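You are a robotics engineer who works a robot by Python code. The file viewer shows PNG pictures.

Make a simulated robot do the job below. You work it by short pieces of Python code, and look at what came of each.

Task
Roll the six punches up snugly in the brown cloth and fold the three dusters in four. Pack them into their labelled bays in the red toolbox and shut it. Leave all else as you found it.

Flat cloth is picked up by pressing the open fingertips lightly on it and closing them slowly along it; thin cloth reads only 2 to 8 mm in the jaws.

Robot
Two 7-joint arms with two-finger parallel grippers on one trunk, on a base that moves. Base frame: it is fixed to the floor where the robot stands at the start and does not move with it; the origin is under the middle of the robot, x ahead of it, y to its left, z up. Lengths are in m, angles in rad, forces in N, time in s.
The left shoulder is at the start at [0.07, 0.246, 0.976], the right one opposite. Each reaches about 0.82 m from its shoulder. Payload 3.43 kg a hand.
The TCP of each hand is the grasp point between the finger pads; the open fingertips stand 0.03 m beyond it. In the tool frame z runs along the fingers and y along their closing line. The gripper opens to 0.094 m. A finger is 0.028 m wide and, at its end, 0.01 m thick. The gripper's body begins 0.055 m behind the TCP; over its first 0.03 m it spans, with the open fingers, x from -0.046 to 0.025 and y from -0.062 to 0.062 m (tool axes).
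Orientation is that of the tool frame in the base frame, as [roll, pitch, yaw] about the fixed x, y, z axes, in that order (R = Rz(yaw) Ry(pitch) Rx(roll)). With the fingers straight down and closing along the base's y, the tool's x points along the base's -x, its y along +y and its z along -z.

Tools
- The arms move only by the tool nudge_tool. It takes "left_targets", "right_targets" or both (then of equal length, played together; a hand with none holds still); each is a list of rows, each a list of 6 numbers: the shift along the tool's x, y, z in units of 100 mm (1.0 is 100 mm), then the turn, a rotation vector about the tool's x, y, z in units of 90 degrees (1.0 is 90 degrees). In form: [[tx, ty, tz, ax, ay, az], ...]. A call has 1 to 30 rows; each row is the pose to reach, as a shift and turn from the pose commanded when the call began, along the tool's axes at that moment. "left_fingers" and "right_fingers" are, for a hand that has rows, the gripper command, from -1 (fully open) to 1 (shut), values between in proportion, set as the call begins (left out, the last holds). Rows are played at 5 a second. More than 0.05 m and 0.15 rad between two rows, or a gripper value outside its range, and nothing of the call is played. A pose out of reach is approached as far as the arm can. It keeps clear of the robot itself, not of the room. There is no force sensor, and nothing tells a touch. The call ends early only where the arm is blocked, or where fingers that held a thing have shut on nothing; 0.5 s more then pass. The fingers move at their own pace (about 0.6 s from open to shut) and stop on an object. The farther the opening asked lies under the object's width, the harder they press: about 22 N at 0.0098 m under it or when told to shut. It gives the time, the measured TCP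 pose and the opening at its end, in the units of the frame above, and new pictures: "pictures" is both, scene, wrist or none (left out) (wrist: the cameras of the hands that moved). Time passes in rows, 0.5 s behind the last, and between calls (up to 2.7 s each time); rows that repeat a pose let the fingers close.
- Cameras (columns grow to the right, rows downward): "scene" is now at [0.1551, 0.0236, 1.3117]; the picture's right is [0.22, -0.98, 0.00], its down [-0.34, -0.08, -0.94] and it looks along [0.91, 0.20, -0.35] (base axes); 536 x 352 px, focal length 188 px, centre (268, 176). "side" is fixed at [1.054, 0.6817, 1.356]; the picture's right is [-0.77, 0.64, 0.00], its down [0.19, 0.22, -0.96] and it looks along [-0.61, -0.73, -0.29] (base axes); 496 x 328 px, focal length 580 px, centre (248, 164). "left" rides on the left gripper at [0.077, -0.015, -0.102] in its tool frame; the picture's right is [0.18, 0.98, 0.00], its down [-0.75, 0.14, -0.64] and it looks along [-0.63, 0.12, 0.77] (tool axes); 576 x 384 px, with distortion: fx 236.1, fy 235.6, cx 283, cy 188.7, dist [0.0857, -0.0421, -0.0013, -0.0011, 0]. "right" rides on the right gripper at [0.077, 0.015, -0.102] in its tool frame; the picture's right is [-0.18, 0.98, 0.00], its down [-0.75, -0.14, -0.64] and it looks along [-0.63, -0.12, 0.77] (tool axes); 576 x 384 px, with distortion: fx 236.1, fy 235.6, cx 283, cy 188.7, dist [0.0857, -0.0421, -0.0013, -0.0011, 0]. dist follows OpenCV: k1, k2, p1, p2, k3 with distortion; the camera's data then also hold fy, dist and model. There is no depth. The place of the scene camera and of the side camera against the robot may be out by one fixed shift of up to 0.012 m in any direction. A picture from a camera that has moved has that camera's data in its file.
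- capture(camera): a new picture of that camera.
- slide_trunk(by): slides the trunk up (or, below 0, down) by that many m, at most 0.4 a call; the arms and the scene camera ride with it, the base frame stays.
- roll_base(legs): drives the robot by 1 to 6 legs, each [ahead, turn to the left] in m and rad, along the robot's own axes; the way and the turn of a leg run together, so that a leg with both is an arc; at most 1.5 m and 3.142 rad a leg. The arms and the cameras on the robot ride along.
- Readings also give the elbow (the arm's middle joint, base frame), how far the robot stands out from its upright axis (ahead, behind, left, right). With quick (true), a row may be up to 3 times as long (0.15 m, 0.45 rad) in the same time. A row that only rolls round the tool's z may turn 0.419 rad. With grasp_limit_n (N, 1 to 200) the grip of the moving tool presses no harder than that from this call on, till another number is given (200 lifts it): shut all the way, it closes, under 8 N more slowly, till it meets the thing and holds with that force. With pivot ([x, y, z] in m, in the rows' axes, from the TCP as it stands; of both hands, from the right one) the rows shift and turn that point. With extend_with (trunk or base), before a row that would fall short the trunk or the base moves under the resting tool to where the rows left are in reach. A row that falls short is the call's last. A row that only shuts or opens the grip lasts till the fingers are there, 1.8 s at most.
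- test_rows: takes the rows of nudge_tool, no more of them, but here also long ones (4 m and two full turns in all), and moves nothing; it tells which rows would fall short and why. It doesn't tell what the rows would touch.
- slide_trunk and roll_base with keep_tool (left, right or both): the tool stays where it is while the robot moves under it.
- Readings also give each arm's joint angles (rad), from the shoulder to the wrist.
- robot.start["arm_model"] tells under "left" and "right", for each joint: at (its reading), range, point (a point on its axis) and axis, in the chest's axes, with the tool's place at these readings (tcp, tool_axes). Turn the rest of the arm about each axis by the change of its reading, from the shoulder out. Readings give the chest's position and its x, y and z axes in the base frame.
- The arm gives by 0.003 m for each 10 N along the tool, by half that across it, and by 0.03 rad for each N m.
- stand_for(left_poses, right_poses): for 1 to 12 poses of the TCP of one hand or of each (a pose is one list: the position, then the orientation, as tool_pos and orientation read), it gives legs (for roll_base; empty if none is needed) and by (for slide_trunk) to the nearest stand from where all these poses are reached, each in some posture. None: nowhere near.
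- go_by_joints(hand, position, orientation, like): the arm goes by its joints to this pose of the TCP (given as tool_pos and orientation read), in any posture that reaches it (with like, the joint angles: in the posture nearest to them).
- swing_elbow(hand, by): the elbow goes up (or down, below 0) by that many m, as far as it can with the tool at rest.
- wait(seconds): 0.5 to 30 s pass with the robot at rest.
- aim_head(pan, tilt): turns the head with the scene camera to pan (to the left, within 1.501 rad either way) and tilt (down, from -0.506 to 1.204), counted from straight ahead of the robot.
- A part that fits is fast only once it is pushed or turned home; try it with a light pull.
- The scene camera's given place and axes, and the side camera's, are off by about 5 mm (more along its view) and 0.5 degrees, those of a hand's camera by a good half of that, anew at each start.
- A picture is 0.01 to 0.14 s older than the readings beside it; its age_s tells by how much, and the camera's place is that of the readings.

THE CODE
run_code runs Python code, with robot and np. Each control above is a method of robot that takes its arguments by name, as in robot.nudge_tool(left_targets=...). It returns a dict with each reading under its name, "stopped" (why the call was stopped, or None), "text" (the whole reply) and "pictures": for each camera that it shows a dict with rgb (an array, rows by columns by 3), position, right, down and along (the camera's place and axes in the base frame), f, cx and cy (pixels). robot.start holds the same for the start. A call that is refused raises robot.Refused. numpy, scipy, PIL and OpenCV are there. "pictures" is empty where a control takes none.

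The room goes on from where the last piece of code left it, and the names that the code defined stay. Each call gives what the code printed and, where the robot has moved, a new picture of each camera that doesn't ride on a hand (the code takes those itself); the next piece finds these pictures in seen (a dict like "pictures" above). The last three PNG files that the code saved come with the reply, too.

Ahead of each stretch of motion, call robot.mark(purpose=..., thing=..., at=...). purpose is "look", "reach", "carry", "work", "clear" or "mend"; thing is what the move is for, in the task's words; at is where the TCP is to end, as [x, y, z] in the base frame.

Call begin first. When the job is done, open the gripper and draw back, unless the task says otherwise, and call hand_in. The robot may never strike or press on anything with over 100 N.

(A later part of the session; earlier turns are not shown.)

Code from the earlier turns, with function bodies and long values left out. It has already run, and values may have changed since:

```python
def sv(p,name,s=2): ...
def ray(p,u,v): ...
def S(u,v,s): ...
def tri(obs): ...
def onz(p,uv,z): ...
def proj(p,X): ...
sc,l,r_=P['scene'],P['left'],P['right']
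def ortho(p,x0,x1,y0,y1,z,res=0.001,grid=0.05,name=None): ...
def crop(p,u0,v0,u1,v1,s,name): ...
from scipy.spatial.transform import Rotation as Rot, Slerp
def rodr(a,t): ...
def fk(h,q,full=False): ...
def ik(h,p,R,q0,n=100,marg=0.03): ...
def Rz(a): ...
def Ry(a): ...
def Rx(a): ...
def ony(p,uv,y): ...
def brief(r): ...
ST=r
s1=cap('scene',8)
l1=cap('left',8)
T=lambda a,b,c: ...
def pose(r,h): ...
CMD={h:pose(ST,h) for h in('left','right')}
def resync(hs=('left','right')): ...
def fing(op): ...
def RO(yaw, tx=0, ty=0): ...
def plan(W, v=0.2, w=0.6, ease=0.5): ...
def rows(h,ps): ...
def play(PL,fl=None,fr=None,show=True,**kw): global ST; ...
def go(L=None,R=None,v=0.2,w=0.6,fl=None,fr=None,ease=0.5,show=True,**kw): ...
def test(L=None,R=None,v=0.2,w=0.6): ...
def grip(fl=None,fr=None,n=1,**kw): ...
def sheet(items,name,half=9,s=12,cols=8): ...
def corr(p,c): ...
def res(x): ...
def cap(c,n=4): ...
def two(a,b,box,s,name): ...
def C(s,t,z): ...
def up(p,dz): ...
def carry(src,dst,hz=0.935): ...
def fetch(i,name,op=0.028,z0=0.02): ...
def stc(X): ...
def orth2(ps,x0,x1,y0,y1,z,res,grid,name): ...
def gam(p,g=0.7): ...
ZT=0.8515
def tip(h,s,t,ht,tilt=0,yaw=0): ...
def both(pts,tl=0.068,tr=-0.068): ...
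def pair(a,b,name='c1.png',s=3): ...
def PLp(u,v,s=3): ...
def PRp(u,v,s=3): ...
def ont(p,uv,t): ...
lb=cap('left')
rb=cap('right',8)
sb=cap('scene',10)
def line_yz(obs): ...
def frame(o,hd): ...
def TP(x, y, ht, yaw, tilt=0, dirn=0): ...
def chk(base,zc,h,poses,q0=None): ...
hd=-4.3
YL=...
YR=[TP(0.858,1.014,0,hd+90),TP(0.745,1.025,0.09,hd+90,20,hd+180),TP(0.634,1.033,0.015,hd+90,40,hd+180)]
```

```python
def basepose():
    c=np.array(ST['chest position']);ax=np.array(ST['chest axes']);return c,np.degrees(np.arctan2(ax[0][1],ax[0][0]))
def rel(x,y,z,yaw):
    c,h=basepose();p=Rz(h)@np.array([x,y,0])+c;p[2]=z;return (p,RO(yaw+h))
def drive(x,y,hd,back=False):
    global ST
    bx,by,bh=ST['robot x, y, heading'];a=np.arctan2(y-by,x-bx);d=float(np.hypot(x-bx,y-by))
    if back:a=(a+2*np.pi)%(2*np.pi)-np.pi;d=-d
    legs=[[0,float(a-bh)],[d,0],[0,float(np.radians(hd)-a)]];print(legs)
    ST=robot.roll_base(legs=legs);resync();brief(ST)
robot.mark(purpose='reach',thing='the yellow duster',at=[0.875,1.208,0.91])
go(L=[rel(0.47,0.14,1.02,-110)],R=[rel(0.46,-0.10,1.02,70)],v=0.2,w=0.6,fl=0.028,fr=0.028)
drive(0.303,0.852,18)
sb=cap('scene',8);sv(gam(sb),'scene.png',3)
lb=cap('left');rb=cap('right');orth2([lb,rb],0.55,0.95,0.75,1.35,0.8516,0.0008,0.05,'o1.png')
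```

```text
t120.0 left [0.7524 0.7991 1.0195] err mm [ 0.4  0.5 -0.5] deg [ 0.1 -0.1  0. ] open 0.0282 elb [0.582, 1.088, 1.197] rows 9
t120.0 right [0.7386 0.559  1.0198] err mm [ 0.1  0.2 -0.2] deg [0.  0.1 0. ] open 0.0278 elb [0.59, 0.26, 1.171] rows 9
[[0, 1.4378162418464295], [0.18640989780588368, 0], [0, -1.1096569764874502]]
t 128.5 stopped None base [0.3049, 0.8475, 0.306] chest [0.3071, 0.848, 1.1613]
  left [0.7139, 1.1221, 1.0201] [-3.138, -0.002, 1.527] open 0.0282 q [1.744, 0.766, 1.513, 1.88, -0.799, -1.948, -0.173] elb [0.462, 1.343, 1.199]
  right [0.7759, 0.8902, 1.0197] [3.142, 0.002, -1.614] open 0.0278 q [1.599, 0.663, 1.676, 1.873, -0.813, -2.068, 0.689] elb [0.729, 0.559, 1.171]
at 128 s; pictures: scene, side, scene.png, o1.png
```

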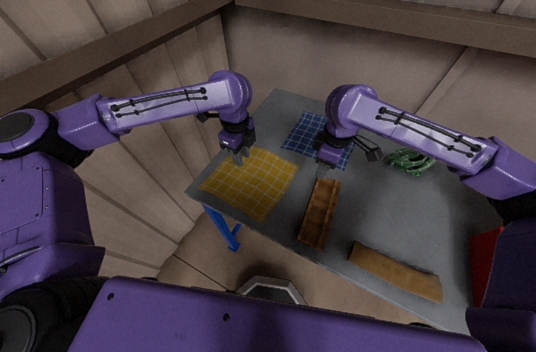

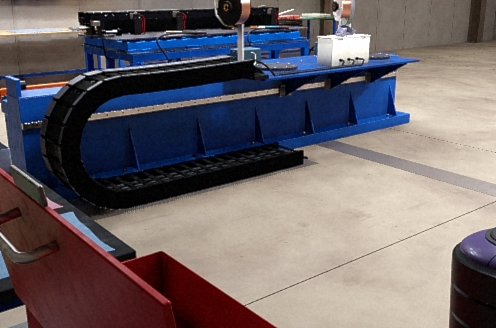

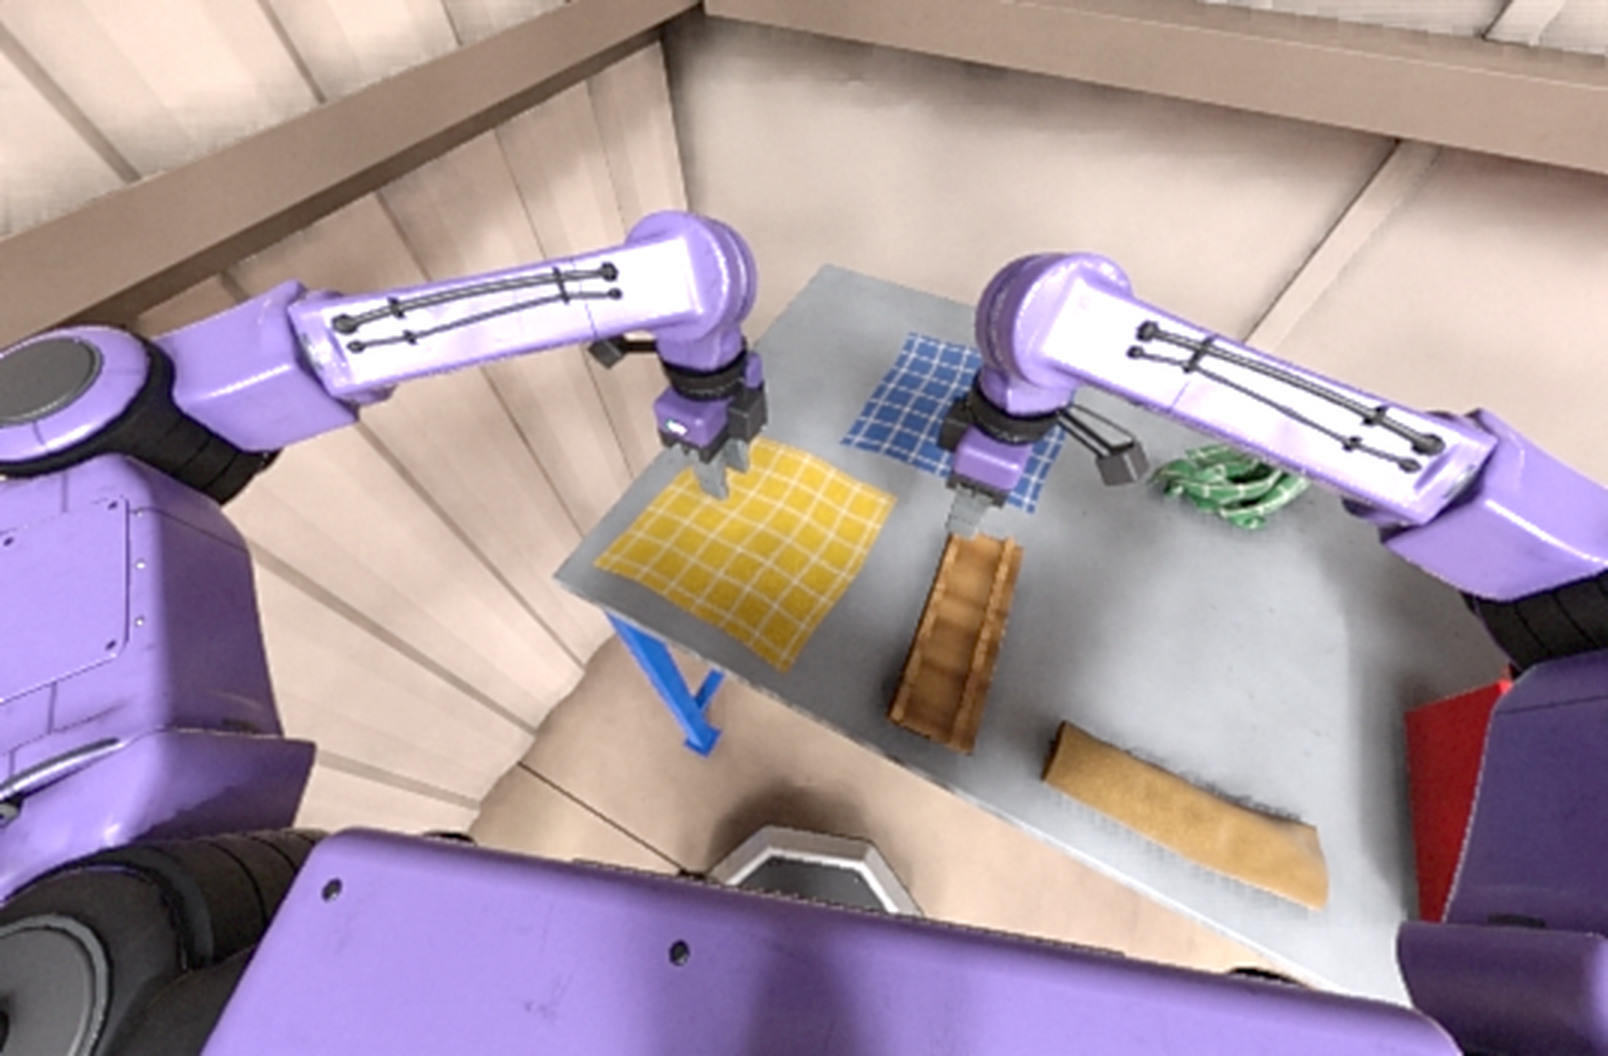

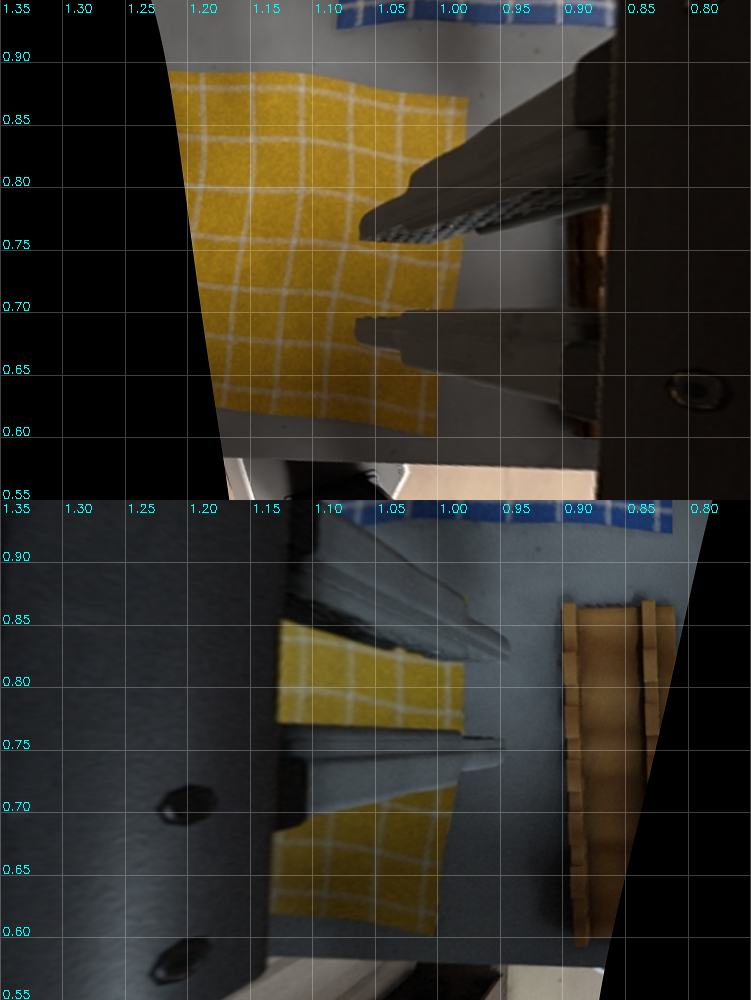

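```python
print('rail',line_yz([(sc,S(5,397,3)),(sb,S(300,200,3))]),'upper',line_yz([(sc,S(5,372,3)),(sb,S(300,112,3))]))
hd=-4.3
L=[TP(0.81,1.17,0.085,hd-90),TP(0.876,1.205,0.028,hd-90)];Rr=[TP(0.825,0.97,0.09,hd+90),TP(0.859,1.016,0.028,hd+90)]
test(L=L,R=Rr)
robot.mark(purpose='reach',thing='the yellow duster',at=list(L[-1][0]))
go(L=L,R=Rr,v=[0.2,0.14])
lb=cap('left');rb=cap('right');orth2([lb,rb],0.68,0.93,0.93,1.30,0.8516,0.0004,0.02,'o1.png')
sb=cap('scene',8);ortho(sb,0.55,0.95,0.9,1.35,0.8516,0.0005,0.05,'o2.png');
```

```text
rail [1.496 1.19 ] upper [1.54  1.225]
8 rows: every row is in reach
t130.7 left [0.8752 1.2049 0.9095] err mm [-0.8 -0.1 -0. ] deg [-0.2 -0.1  0.1] open 0.0282 elb [0.545, 1.258, 1.134] rows 9
t130.7 right [0.8588 1.0157 0.9095] err mm [-0.2 -0.3 -0. ] deg [-0.1  0.2  0.1] open 0.0278 elb [0.724, 0.709, 1.112] rows 9
at 131 s; pictures: scene, side, o1.png, o2.png
```

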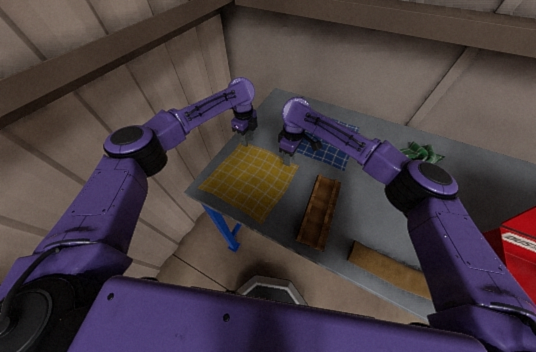

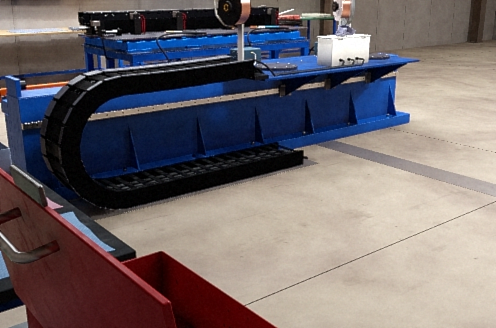

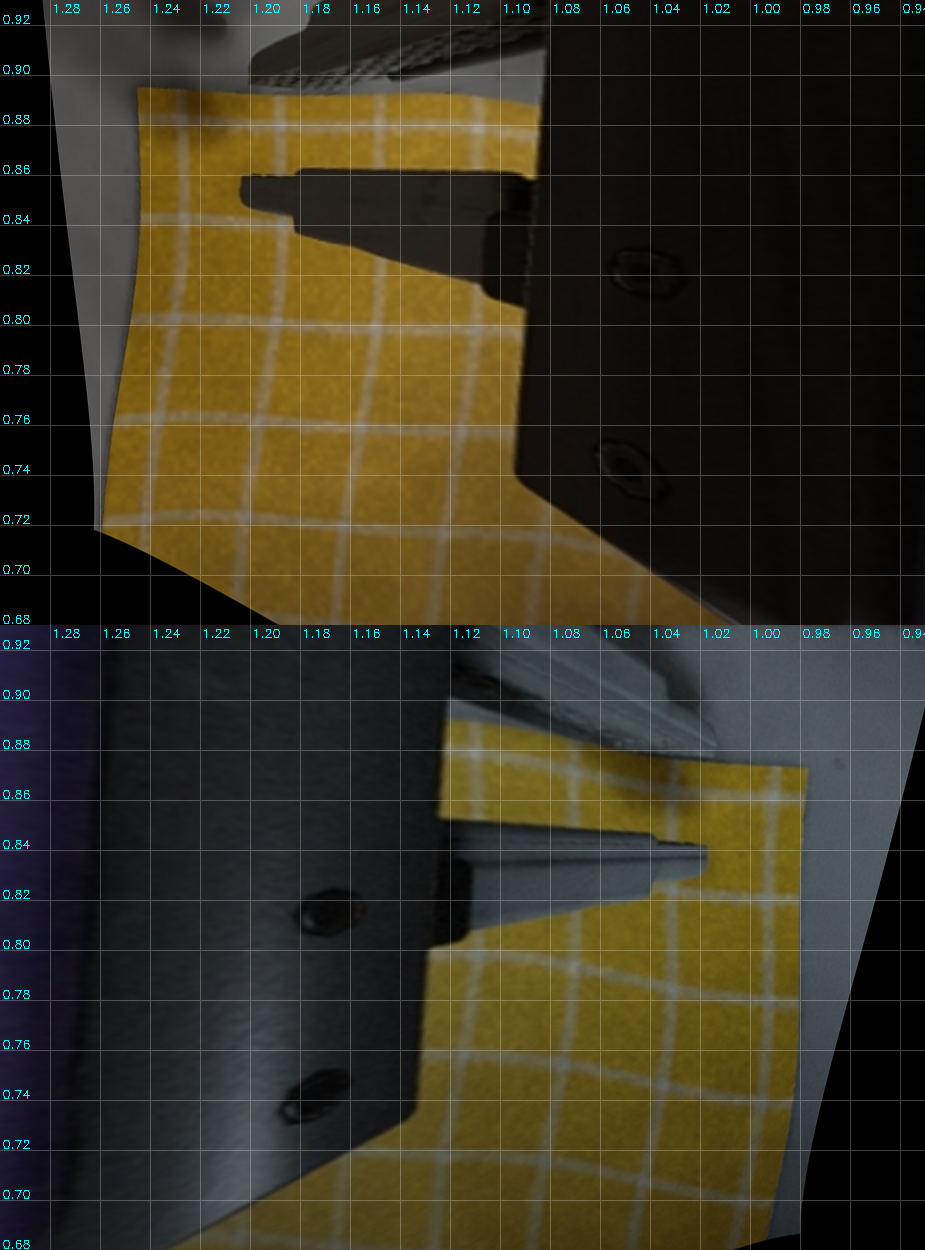

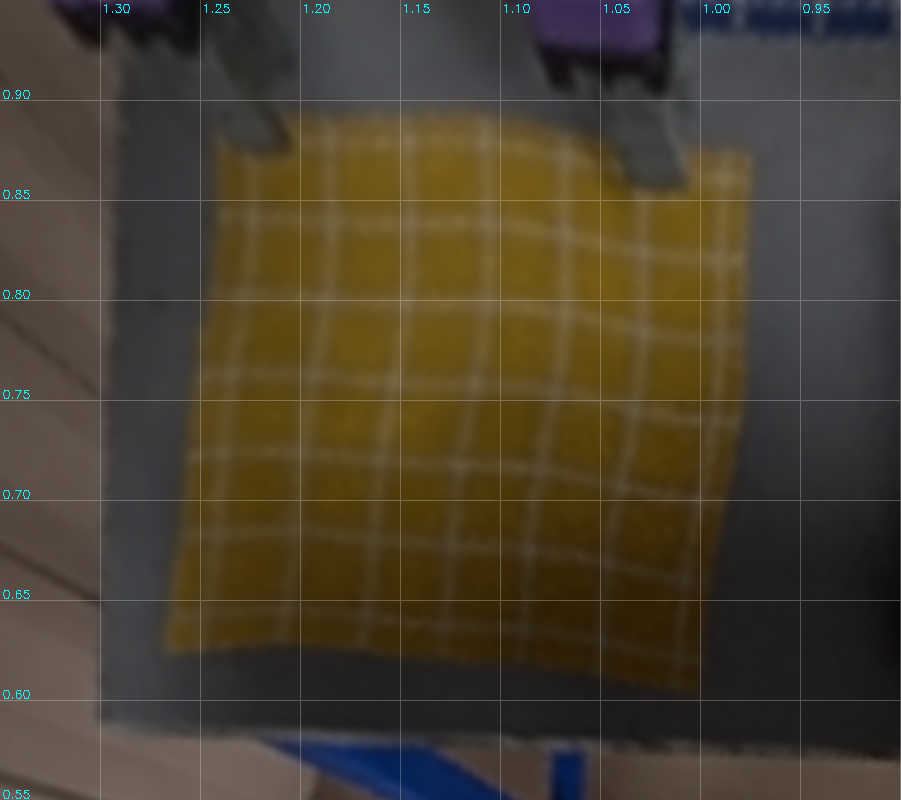

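```python
def u2(a):return np.array([np.cos(np.radians(a)),np.sin(np.radians(a))])
def pinch(pts,yaws,dirn,shift=0.012,ht=-0.002,thing='',op=None):
    # pts {hand:(x,y)}; dirn = heading of the fold's travel
    robot.mark(purpose='reach',thing=thing,at=list(TP(*next(iter(pts.values())),ht,0)[0]))
    W={h:[TP(*pts[h],ht,yaws[h])] for h in pts};play(plan(W,0.06))
    e={h:np.array(pts[h])+shift*u2(dirn) for h in pts}
    robot.mark(purpose='work',thing=thing,at=list(TP(*next(iter(e.values())),ht,0)[0]))
    PL={h:[TP(*(np.array(pts[h])+shift*min(1,k/4)*u2(dirn)),ht,yaws[h]) for k in range(1,6)] for h in pts}
    play(PL,fl=0 if 'left' in pts else None,fr=0 if 'right' in pts else None,grasp_limit_n=7)
    return e
def foldW(src,dst,yaws,dirn,tilt=40,hend=0.015,hs=1.0):
    prof=[(0.04,0.030,0.08),(0.23,0.070,0.28),(0.49,0.085,0.52),(0.77,0.066,0.78),(0.955,0.032,0.95),(1,None,1)]
    W={}
    for h in src:
        a,b=np.array(src[h]),np.array(dst[h]);k=np.linalg.norm(b-a)/0.213*hs
        W[h]=[TP(*(a+(b-a)*f),hend if z is None else max(z*k,hend+0.008*(f>0.9)),yaws[h],tilt*g,dirn) for f,z,g in prof]
    return W
def LR(W):return dict(L=W.get('left'),R=W.get('right'))
yw={'left':hd-90,'right':hd+90}
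src=pinch({'left':(0.876,1.205),'right':(0.858,1.016)},yw,hd+180,thing='the yellow duster')
lb=cap('left');rb=cap('right');pair(lb,rb)
dst={'left':(0.651,1.227),'right':(0.635,1.038)}
W=foldW(src,dst,yw,hd+180,38)
test(**LR(W))
```

```text
t132.3 left [0.876  1.2049 0.8813] err mm [ 0.  -0.1  1.8] deg [-0.1 -0.3  0.1] open 0.0282 elb [0.547, 1.252, 1.118] rows 6
t132.3 right [0.8579 1.0157 0.882 ] err mm [-0.1 -0.3  2.5] deg [0.  0.  0.2] open 0.0278 elb [0.721, 0.711, 1.1] rows 6
t134.3 left [0.8632 1.2052 0.8815] err mm [-0.8 -0.7  2. ] deg [ 0.2 -0.2  0.3] open 0.0 elb [0.537, 1.2671, 1.1201] rows 5
t134.3 right [0.8451 1.0174 0.882 ] err mm [-0.9  0.5  2.5] deg [ 0.1 -0.2  0.2] open 0.0106 elb [0.723, 0.706, 1.1009] rows 5
11 rows: every row is in reach
at 134 s; pictures: scene, side, c1.png
```

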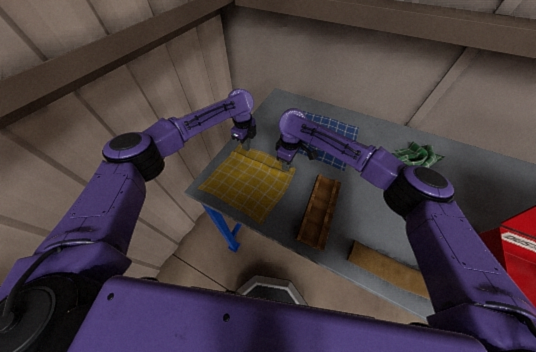

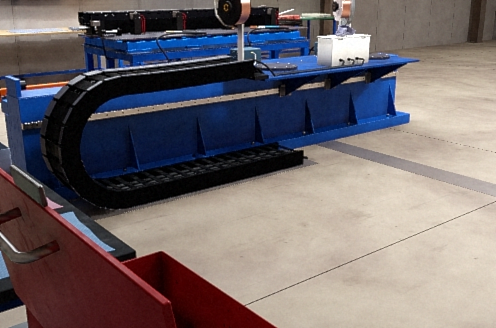

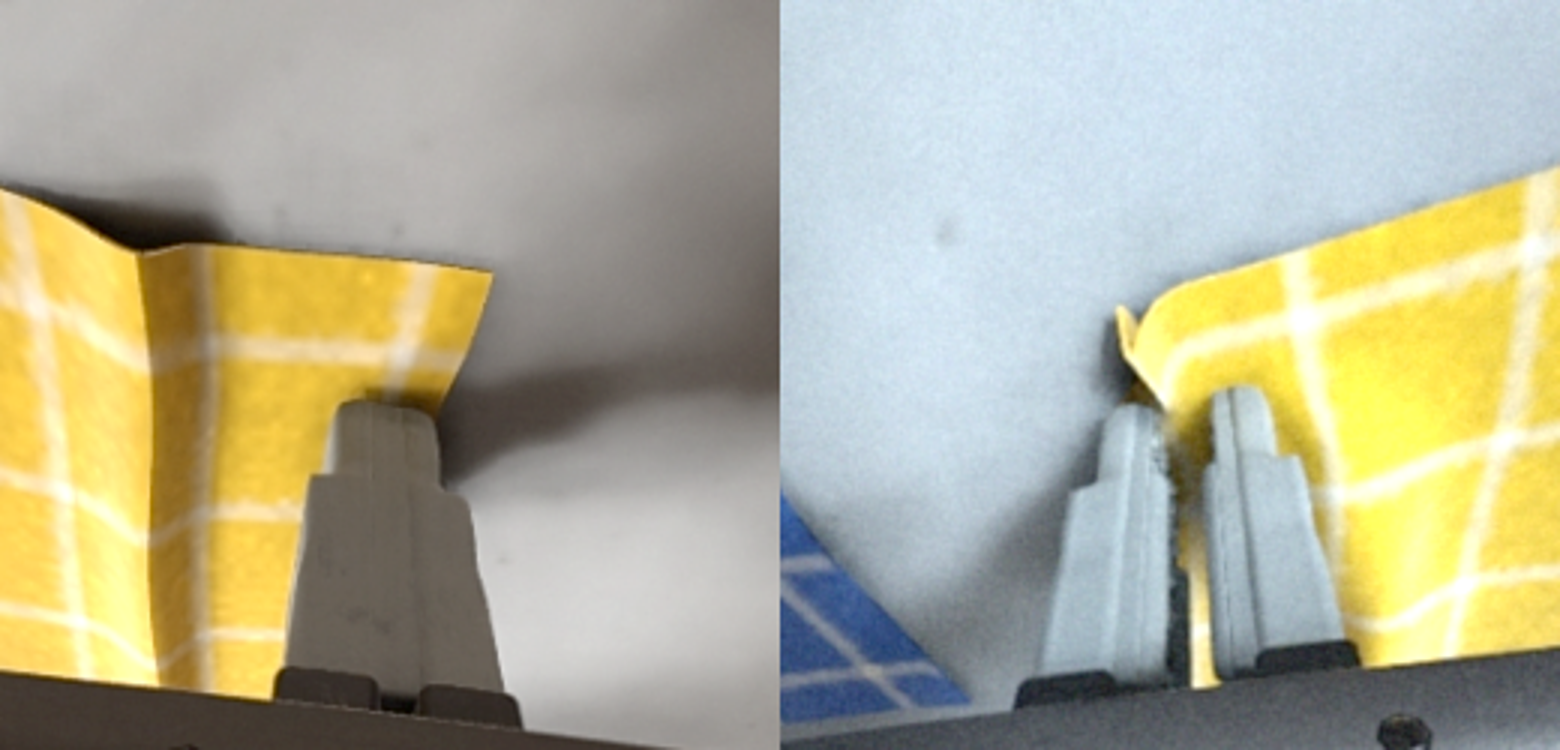

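```python
robot.mark(purpose='mend',thing='the yellow duster',at=list(TP(0.856,1.206,0.006,0)[0]))
play({'left':[TP(*src['left'],0.005,yw['left'])],'right':[CMD['right']]},fr=0,grasp_limit_n=15)
play({'left':[TP(0.858,1.206,0.007,yw['left'])]},fl=0.03)
lb=cap('left');rb=cap('right');pair(lb,rb)
orth2([lb,rb],0.76,0.91,0.93,1.30,0.8516,0.0004,0.02,'o1.png')
```

```text
t135.2 left [0.8639 1.2055 0.8871] err mm [-0.1 -0.4  0.6] deg [0.3 0.  0.2] open 0.0 elb [0.538, 1.267, 1.123] rows 1
t135.2 right [0.8455 1.0172 0.882 ] err mm [-0.5  0.3  2.5] deg [ 0.2 -0.1  0.1] open 0.0074 elb [0.723, 0.705, 1.101] rows 1
t136.0 left [0.8573 1.2052 0.889 ] err mm [-0.7 -0.8  0.5] deg [0.3 0.  0.2] open 0.0301 elb [0.533, 1.275, 1.125] rows 1
at 136 s; pictures: scene, side, c1.png, o1.png
```

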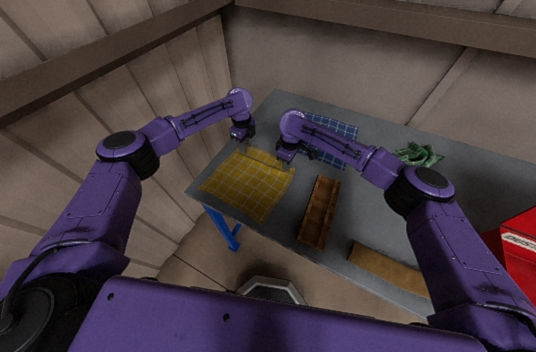

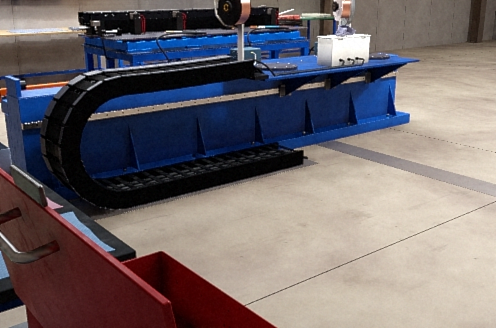

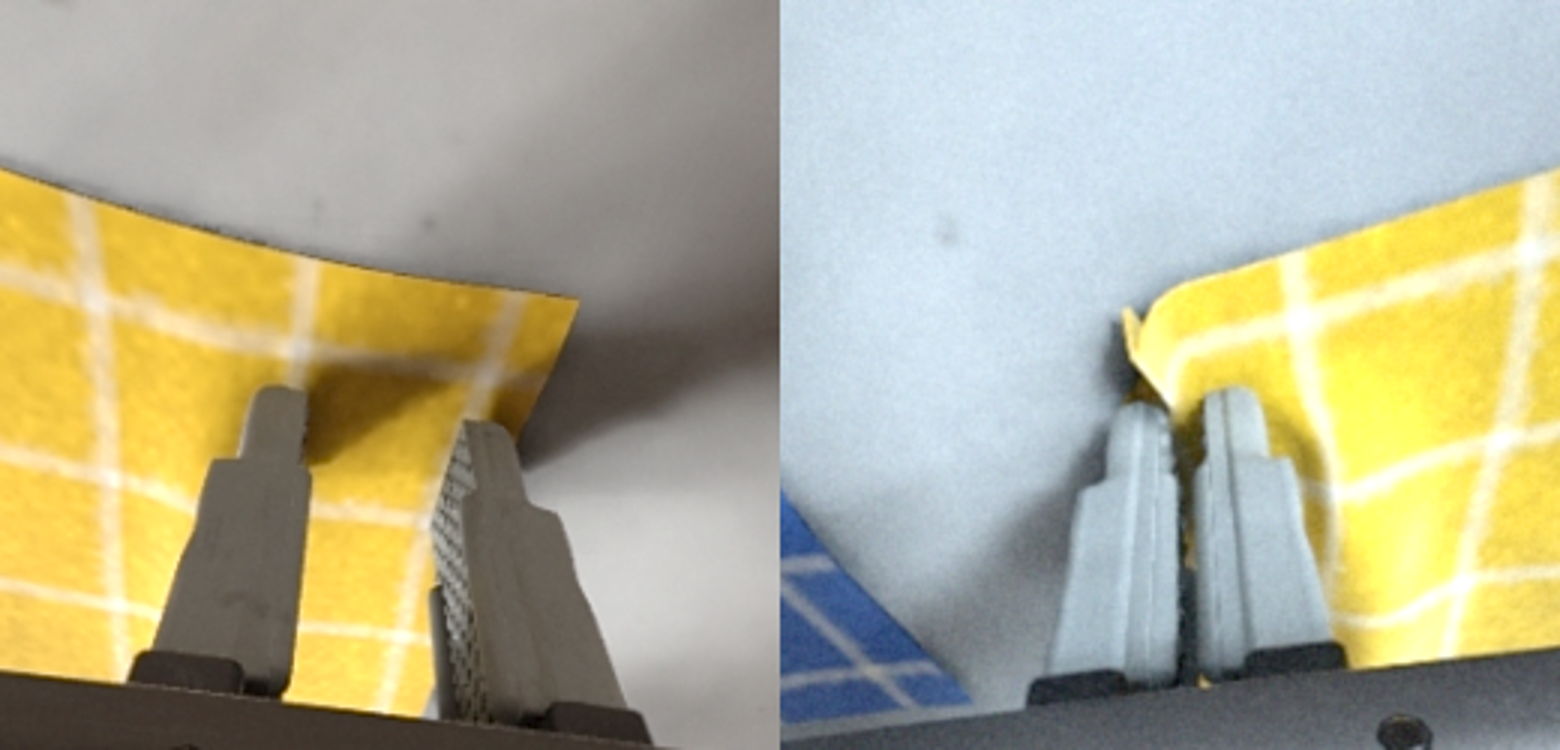

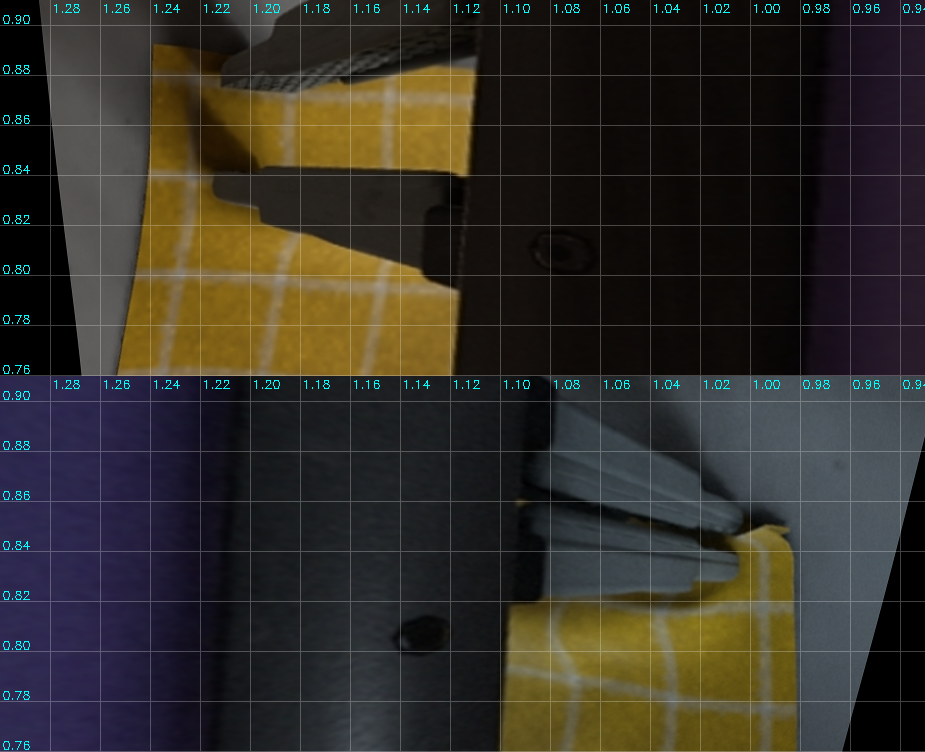

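```python
def pinch(pts,yaws,dirn,shift=0.012,ht=-0.003,thing='',lean=0.7,op=None,purpose='reach'):
    robot.mark(purpose=purpose,thing=thing,at=list(TP(*next(iter(pts.values())),ht,0)[0]))
    W={h:[TP(*pts[h],ht,yaws[h],lean,dirn)] for h in pts}
    play(plan(W,0.06),fl=op if 'left' in pts else None,fr=op if 'right' in pts else None)
    e={h:np.array(pts[h])+shift*u2(dirn) for h in pts}
    robot.mark(purpose='work',thing=thing,at=list(TP(*next(iter(e.values())),ht,0)[0]))
    PL={h:[TP(*(np.array(pts[h])+shift*min(1,k/4)*u2(dirn)),ht,yaws[h],lean,dirn) for k in range(1,6)] for h in pts}
    play(PL,fl=0 if 'left' in pts else None,fr=0 if 'right' in pts else None,grasp_limit_n=7.9)
    return e
e=pinch({'left':(0.8665,1.204)},yw,hd+180,shift=0.012,thing='the yellow duster',op=0.034,purpose='mend')
src['left']=e['left']
lb=cap('left');rb=cap('right');pair(lb,rb);print(ST['right_opening'])
```

```text
t137.2 left [0.8653 1.2038 0.8814] err mm [-0.8 -0.2  2.9] deg [ 0.2 -0.  -0.3] open 0.0342 elb [0.538, 1.266, 1.121] rows 3
t138.7 left [0.8541 1.2042 0.8814] err mm [-0.1 -0.7  2.9] deg [ 0.1 -0.2 -0.1] open 0.0147 elb [0.528, 1.28, 1.119] rows 5
0.0074
at 139 s; pictures: scene, side, c1.png
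```

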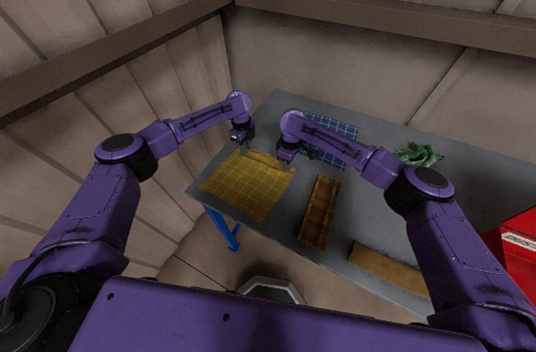

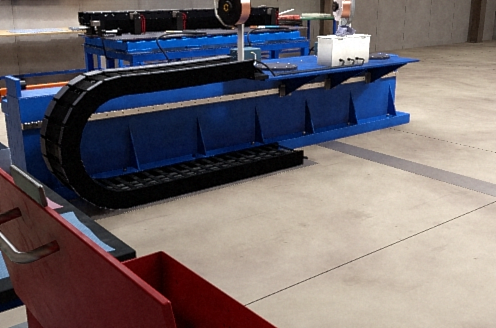

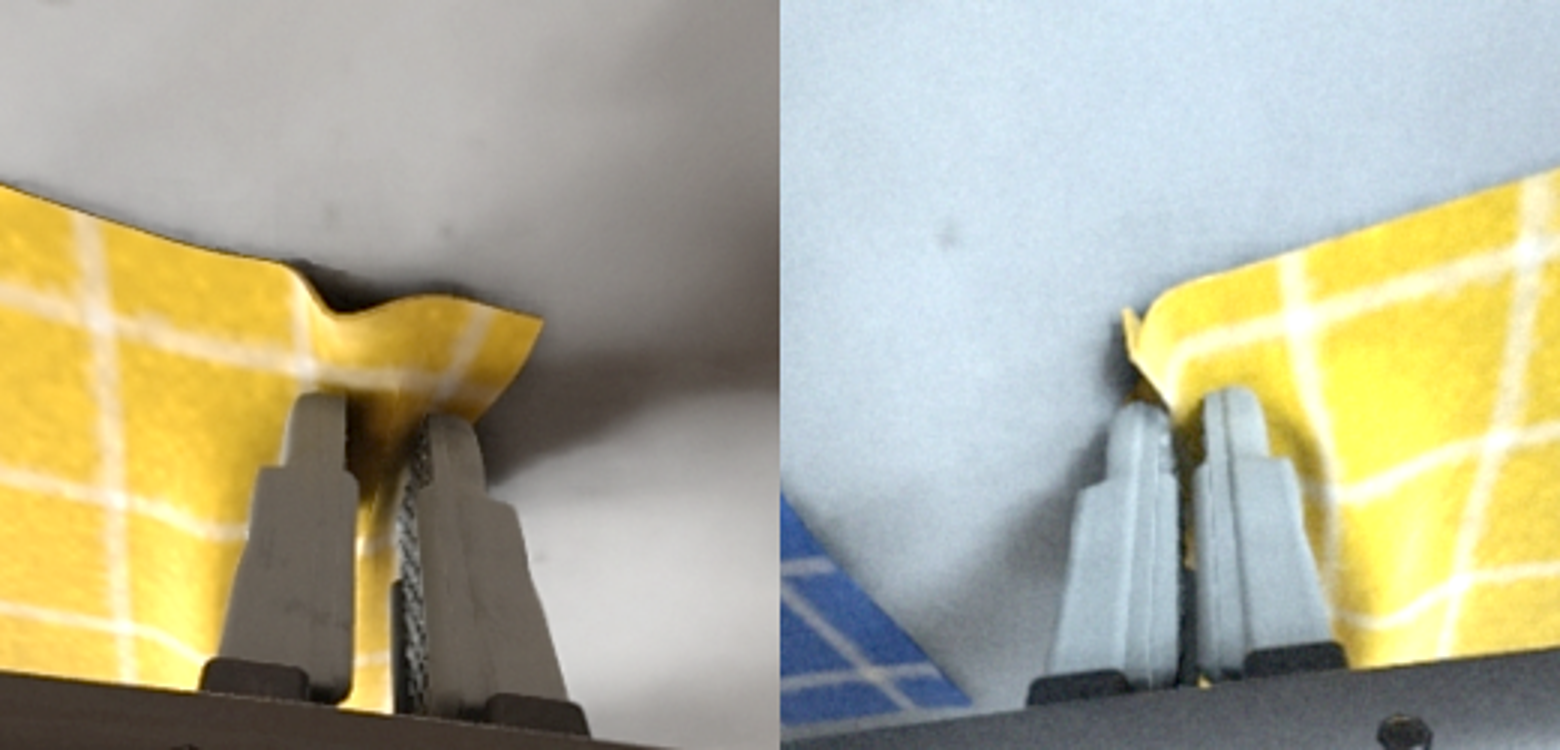

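```python
robot.mark(purpose='work',thing='fold the yellow duster in half',at=list(TP(*dst['left'],0.015,0)[0]))
play({h:[TP(*src[h],-0.0003,yw[h])]*2 for h in src},fl=0,fr=0,grasp_limit_n=18)
lb=cap('left');rb=cap('right');pair(lb,rb)
```

```text
t139.5 left [0.8543 1.2047 0.8819] err mm [-0.2 -0.2  0.7] deg [ 0.1 -0.  -0.1] open 0.0026 elb [0.53, 1.277, 1.12] rows 2
t139.5 right [0.8451 1.017  0.8822] err mm [-0.9  0.1  1. ] deg [ 0.2 -0.1  0.1] open 0.0064 elb [0.723, 0.705, 1.101] rows 2
at 139 s; pictures: scene, side, c1.png
```

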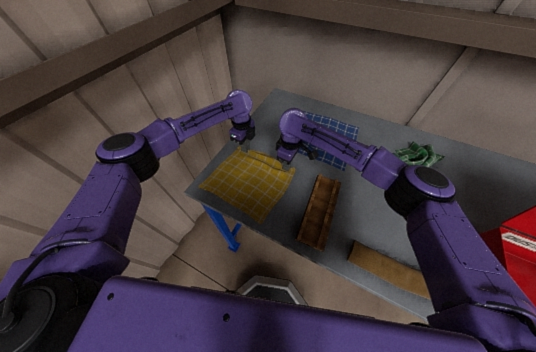

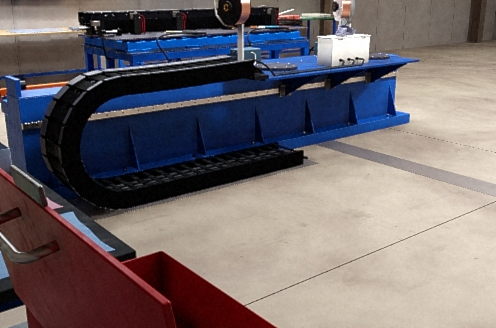

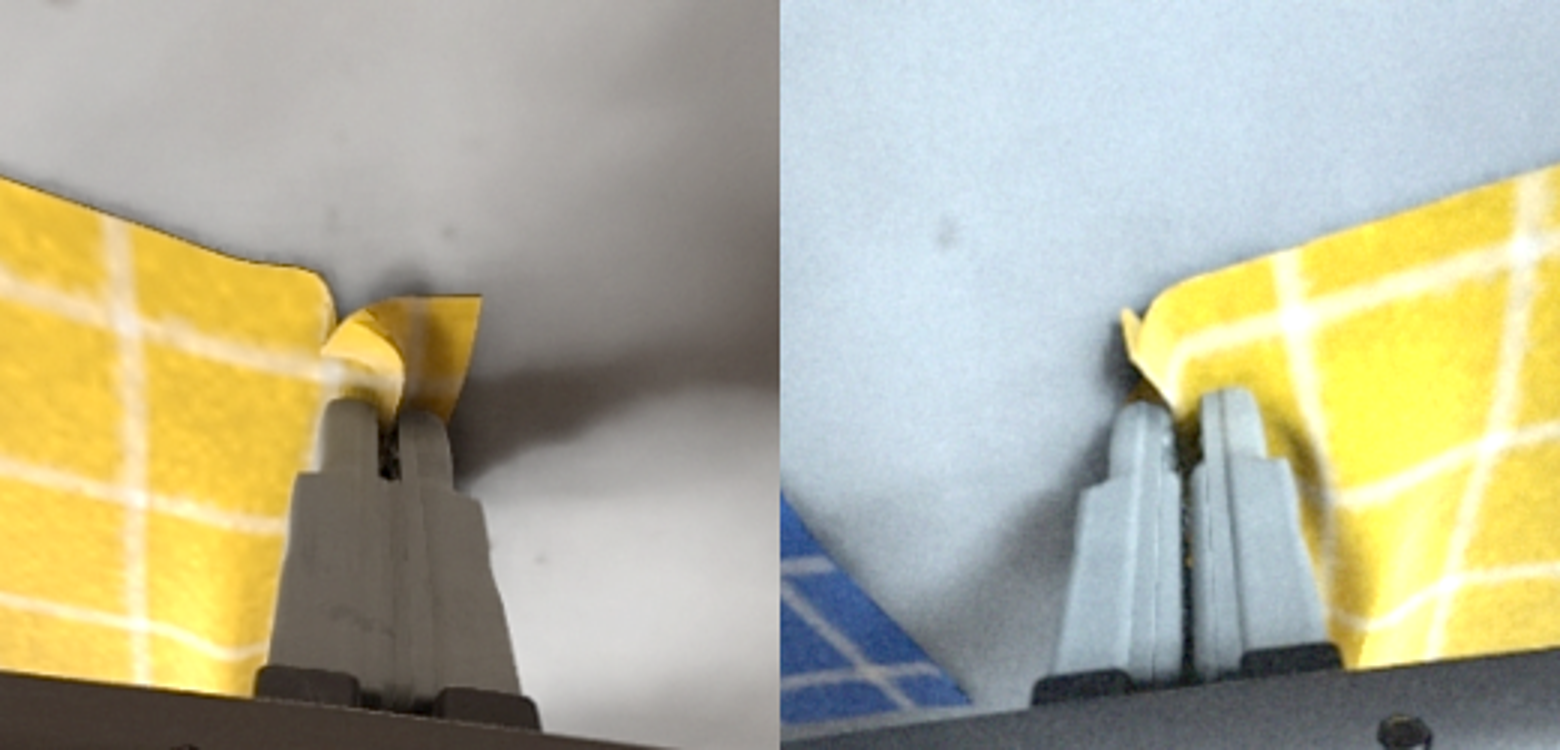

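```python
dst={'left':(0.663,1.225),'right':(0.640,1.038)}
W=foldW(src,dst,yw,hd+180,38)
play(plan(W,[0.07,0.11,0.12,0.12,0.09,0.05],0.4))
lb=cap('left');rb=cap('right');pair(lb,rb)
orth2([gam(lb),gam(rb)],0.58,0.80,0.95,1.32,0.853,0.0004,0.02,'o1.png')
```

```text
t143.3 left [0.6442 1.2263 0.8901] err mm [-0.4 -0.1 -0. ] deg [-0.2 -0.   0.1] open 0.0026 elb [0.249, 1.39, 1.145] rows 18
t143.3 right [0.6216 1.0395 0.8908] err mm [0.  0.1 0.7] deg [-0.1  0.1  0.2] open 0.0019 elb [0.688, 0.797, 1.169] rows 18
at 143 s; pictures: scene, side, c1.png, o1.png
```

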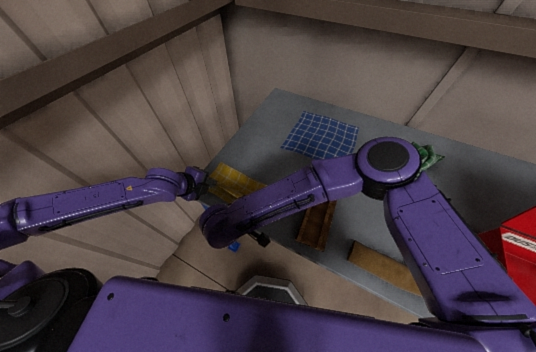

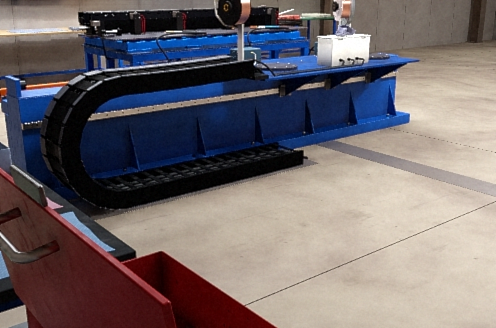

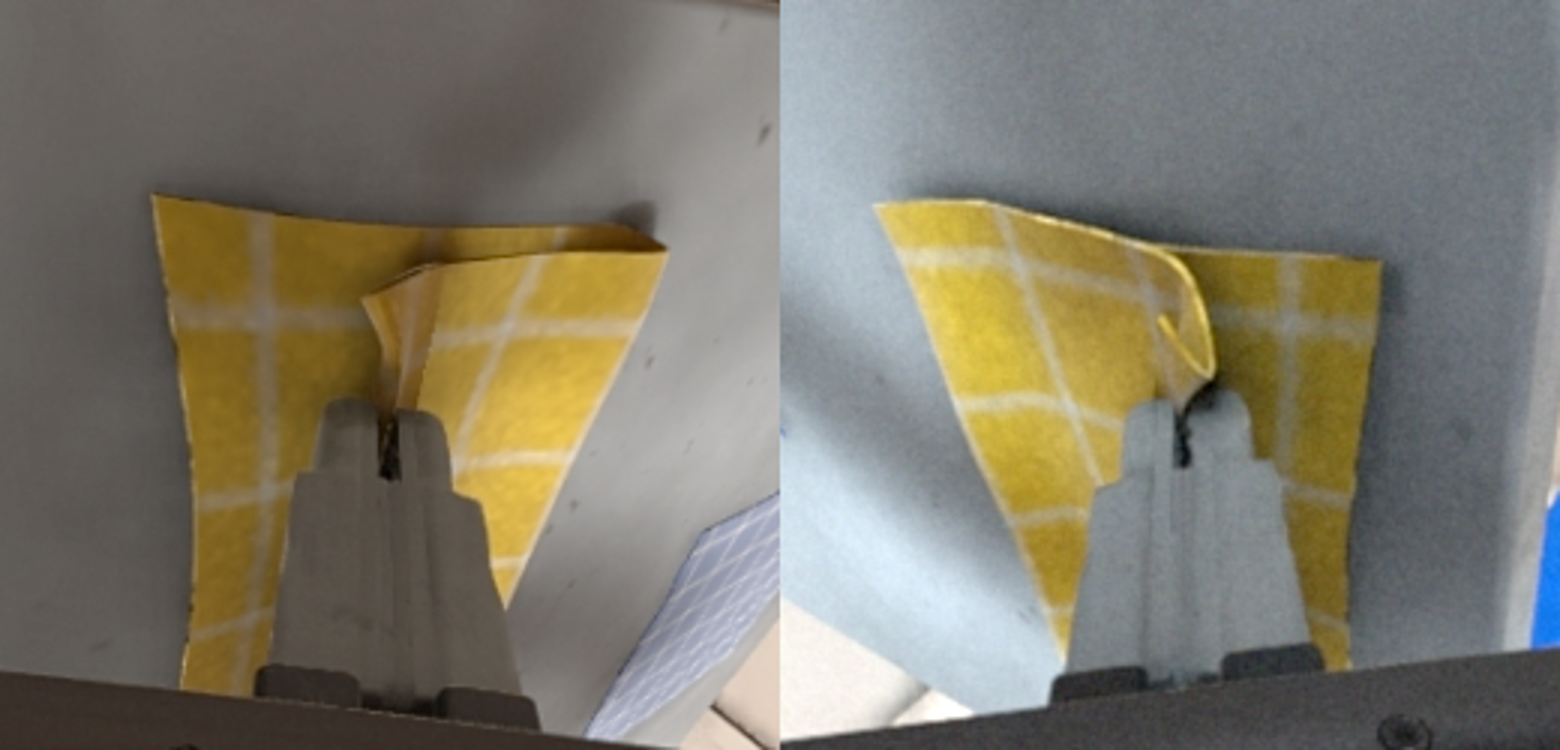

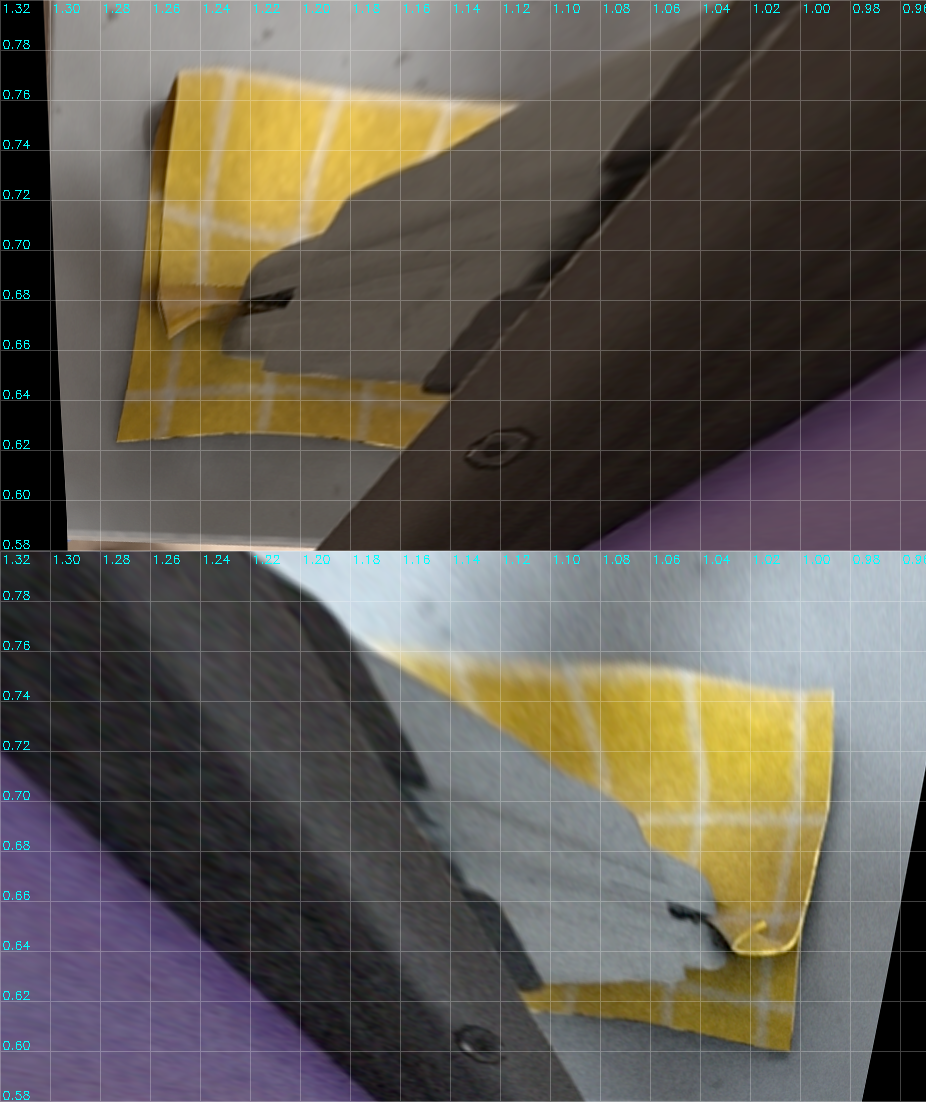

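```python
def release(dst,yaws,dirn,tilt=38,hend=0.015,op=0.02,thing='',out=0.03,hz=0.055):
    robot.mark(purpose='clear',thing=thing,at=list(TP(*(np.array(next(iter(dst.values())))+out*u2(dirn)),hz,0)[0]))
    play({h:[TP(*(np.array(dst[h])+0.002*u2(dirn)),hend+0.003,yaws[h],tilt,dirn)]*2 for h in dst},fl=op if 'left' in dst else None,fr=op if 'right' in dst else None,show=False)
    W={h:[TP(*(np.array(dst[h])+0.6*out*u2(dirn)),hend+0.014,yaws[h],tilt-3,dirn),TP(*(np.array(dst[h])+out*u2(dirn)),hz,yaws[h],tilt-15,dirn)] for h in dst}
    play(plan(W,[0.05,0.08],0.4))
release(dst,yw,hd+180,thing='the yellow duster')
lb=cap('left');rb=cap('right');pair(lb,rb)
orth2([gam(lb),gam(rb)],0.58,0.80,0.95,1.32,0.853,0.0004,0.02,'o1.png')
```

```text
t146.3 left [0.6213 1.2277 0.9345] err mm [-0.1 -0.4  0.4] deg [-0.1 -0.1  0.1] open 0.0205 elb [0.254, 1.391, 1.153] rows 8
t146.3 right [0.5985 1.041  0.9341] err mm [ 0.1 -0.1 -0. ] deg [-0.2  0.1  0.1] open 0.0198 elb [0.705, 0.77, 1.17] rows 8
at 146 s; pictures: scene, side, c1.png, o1.png
```

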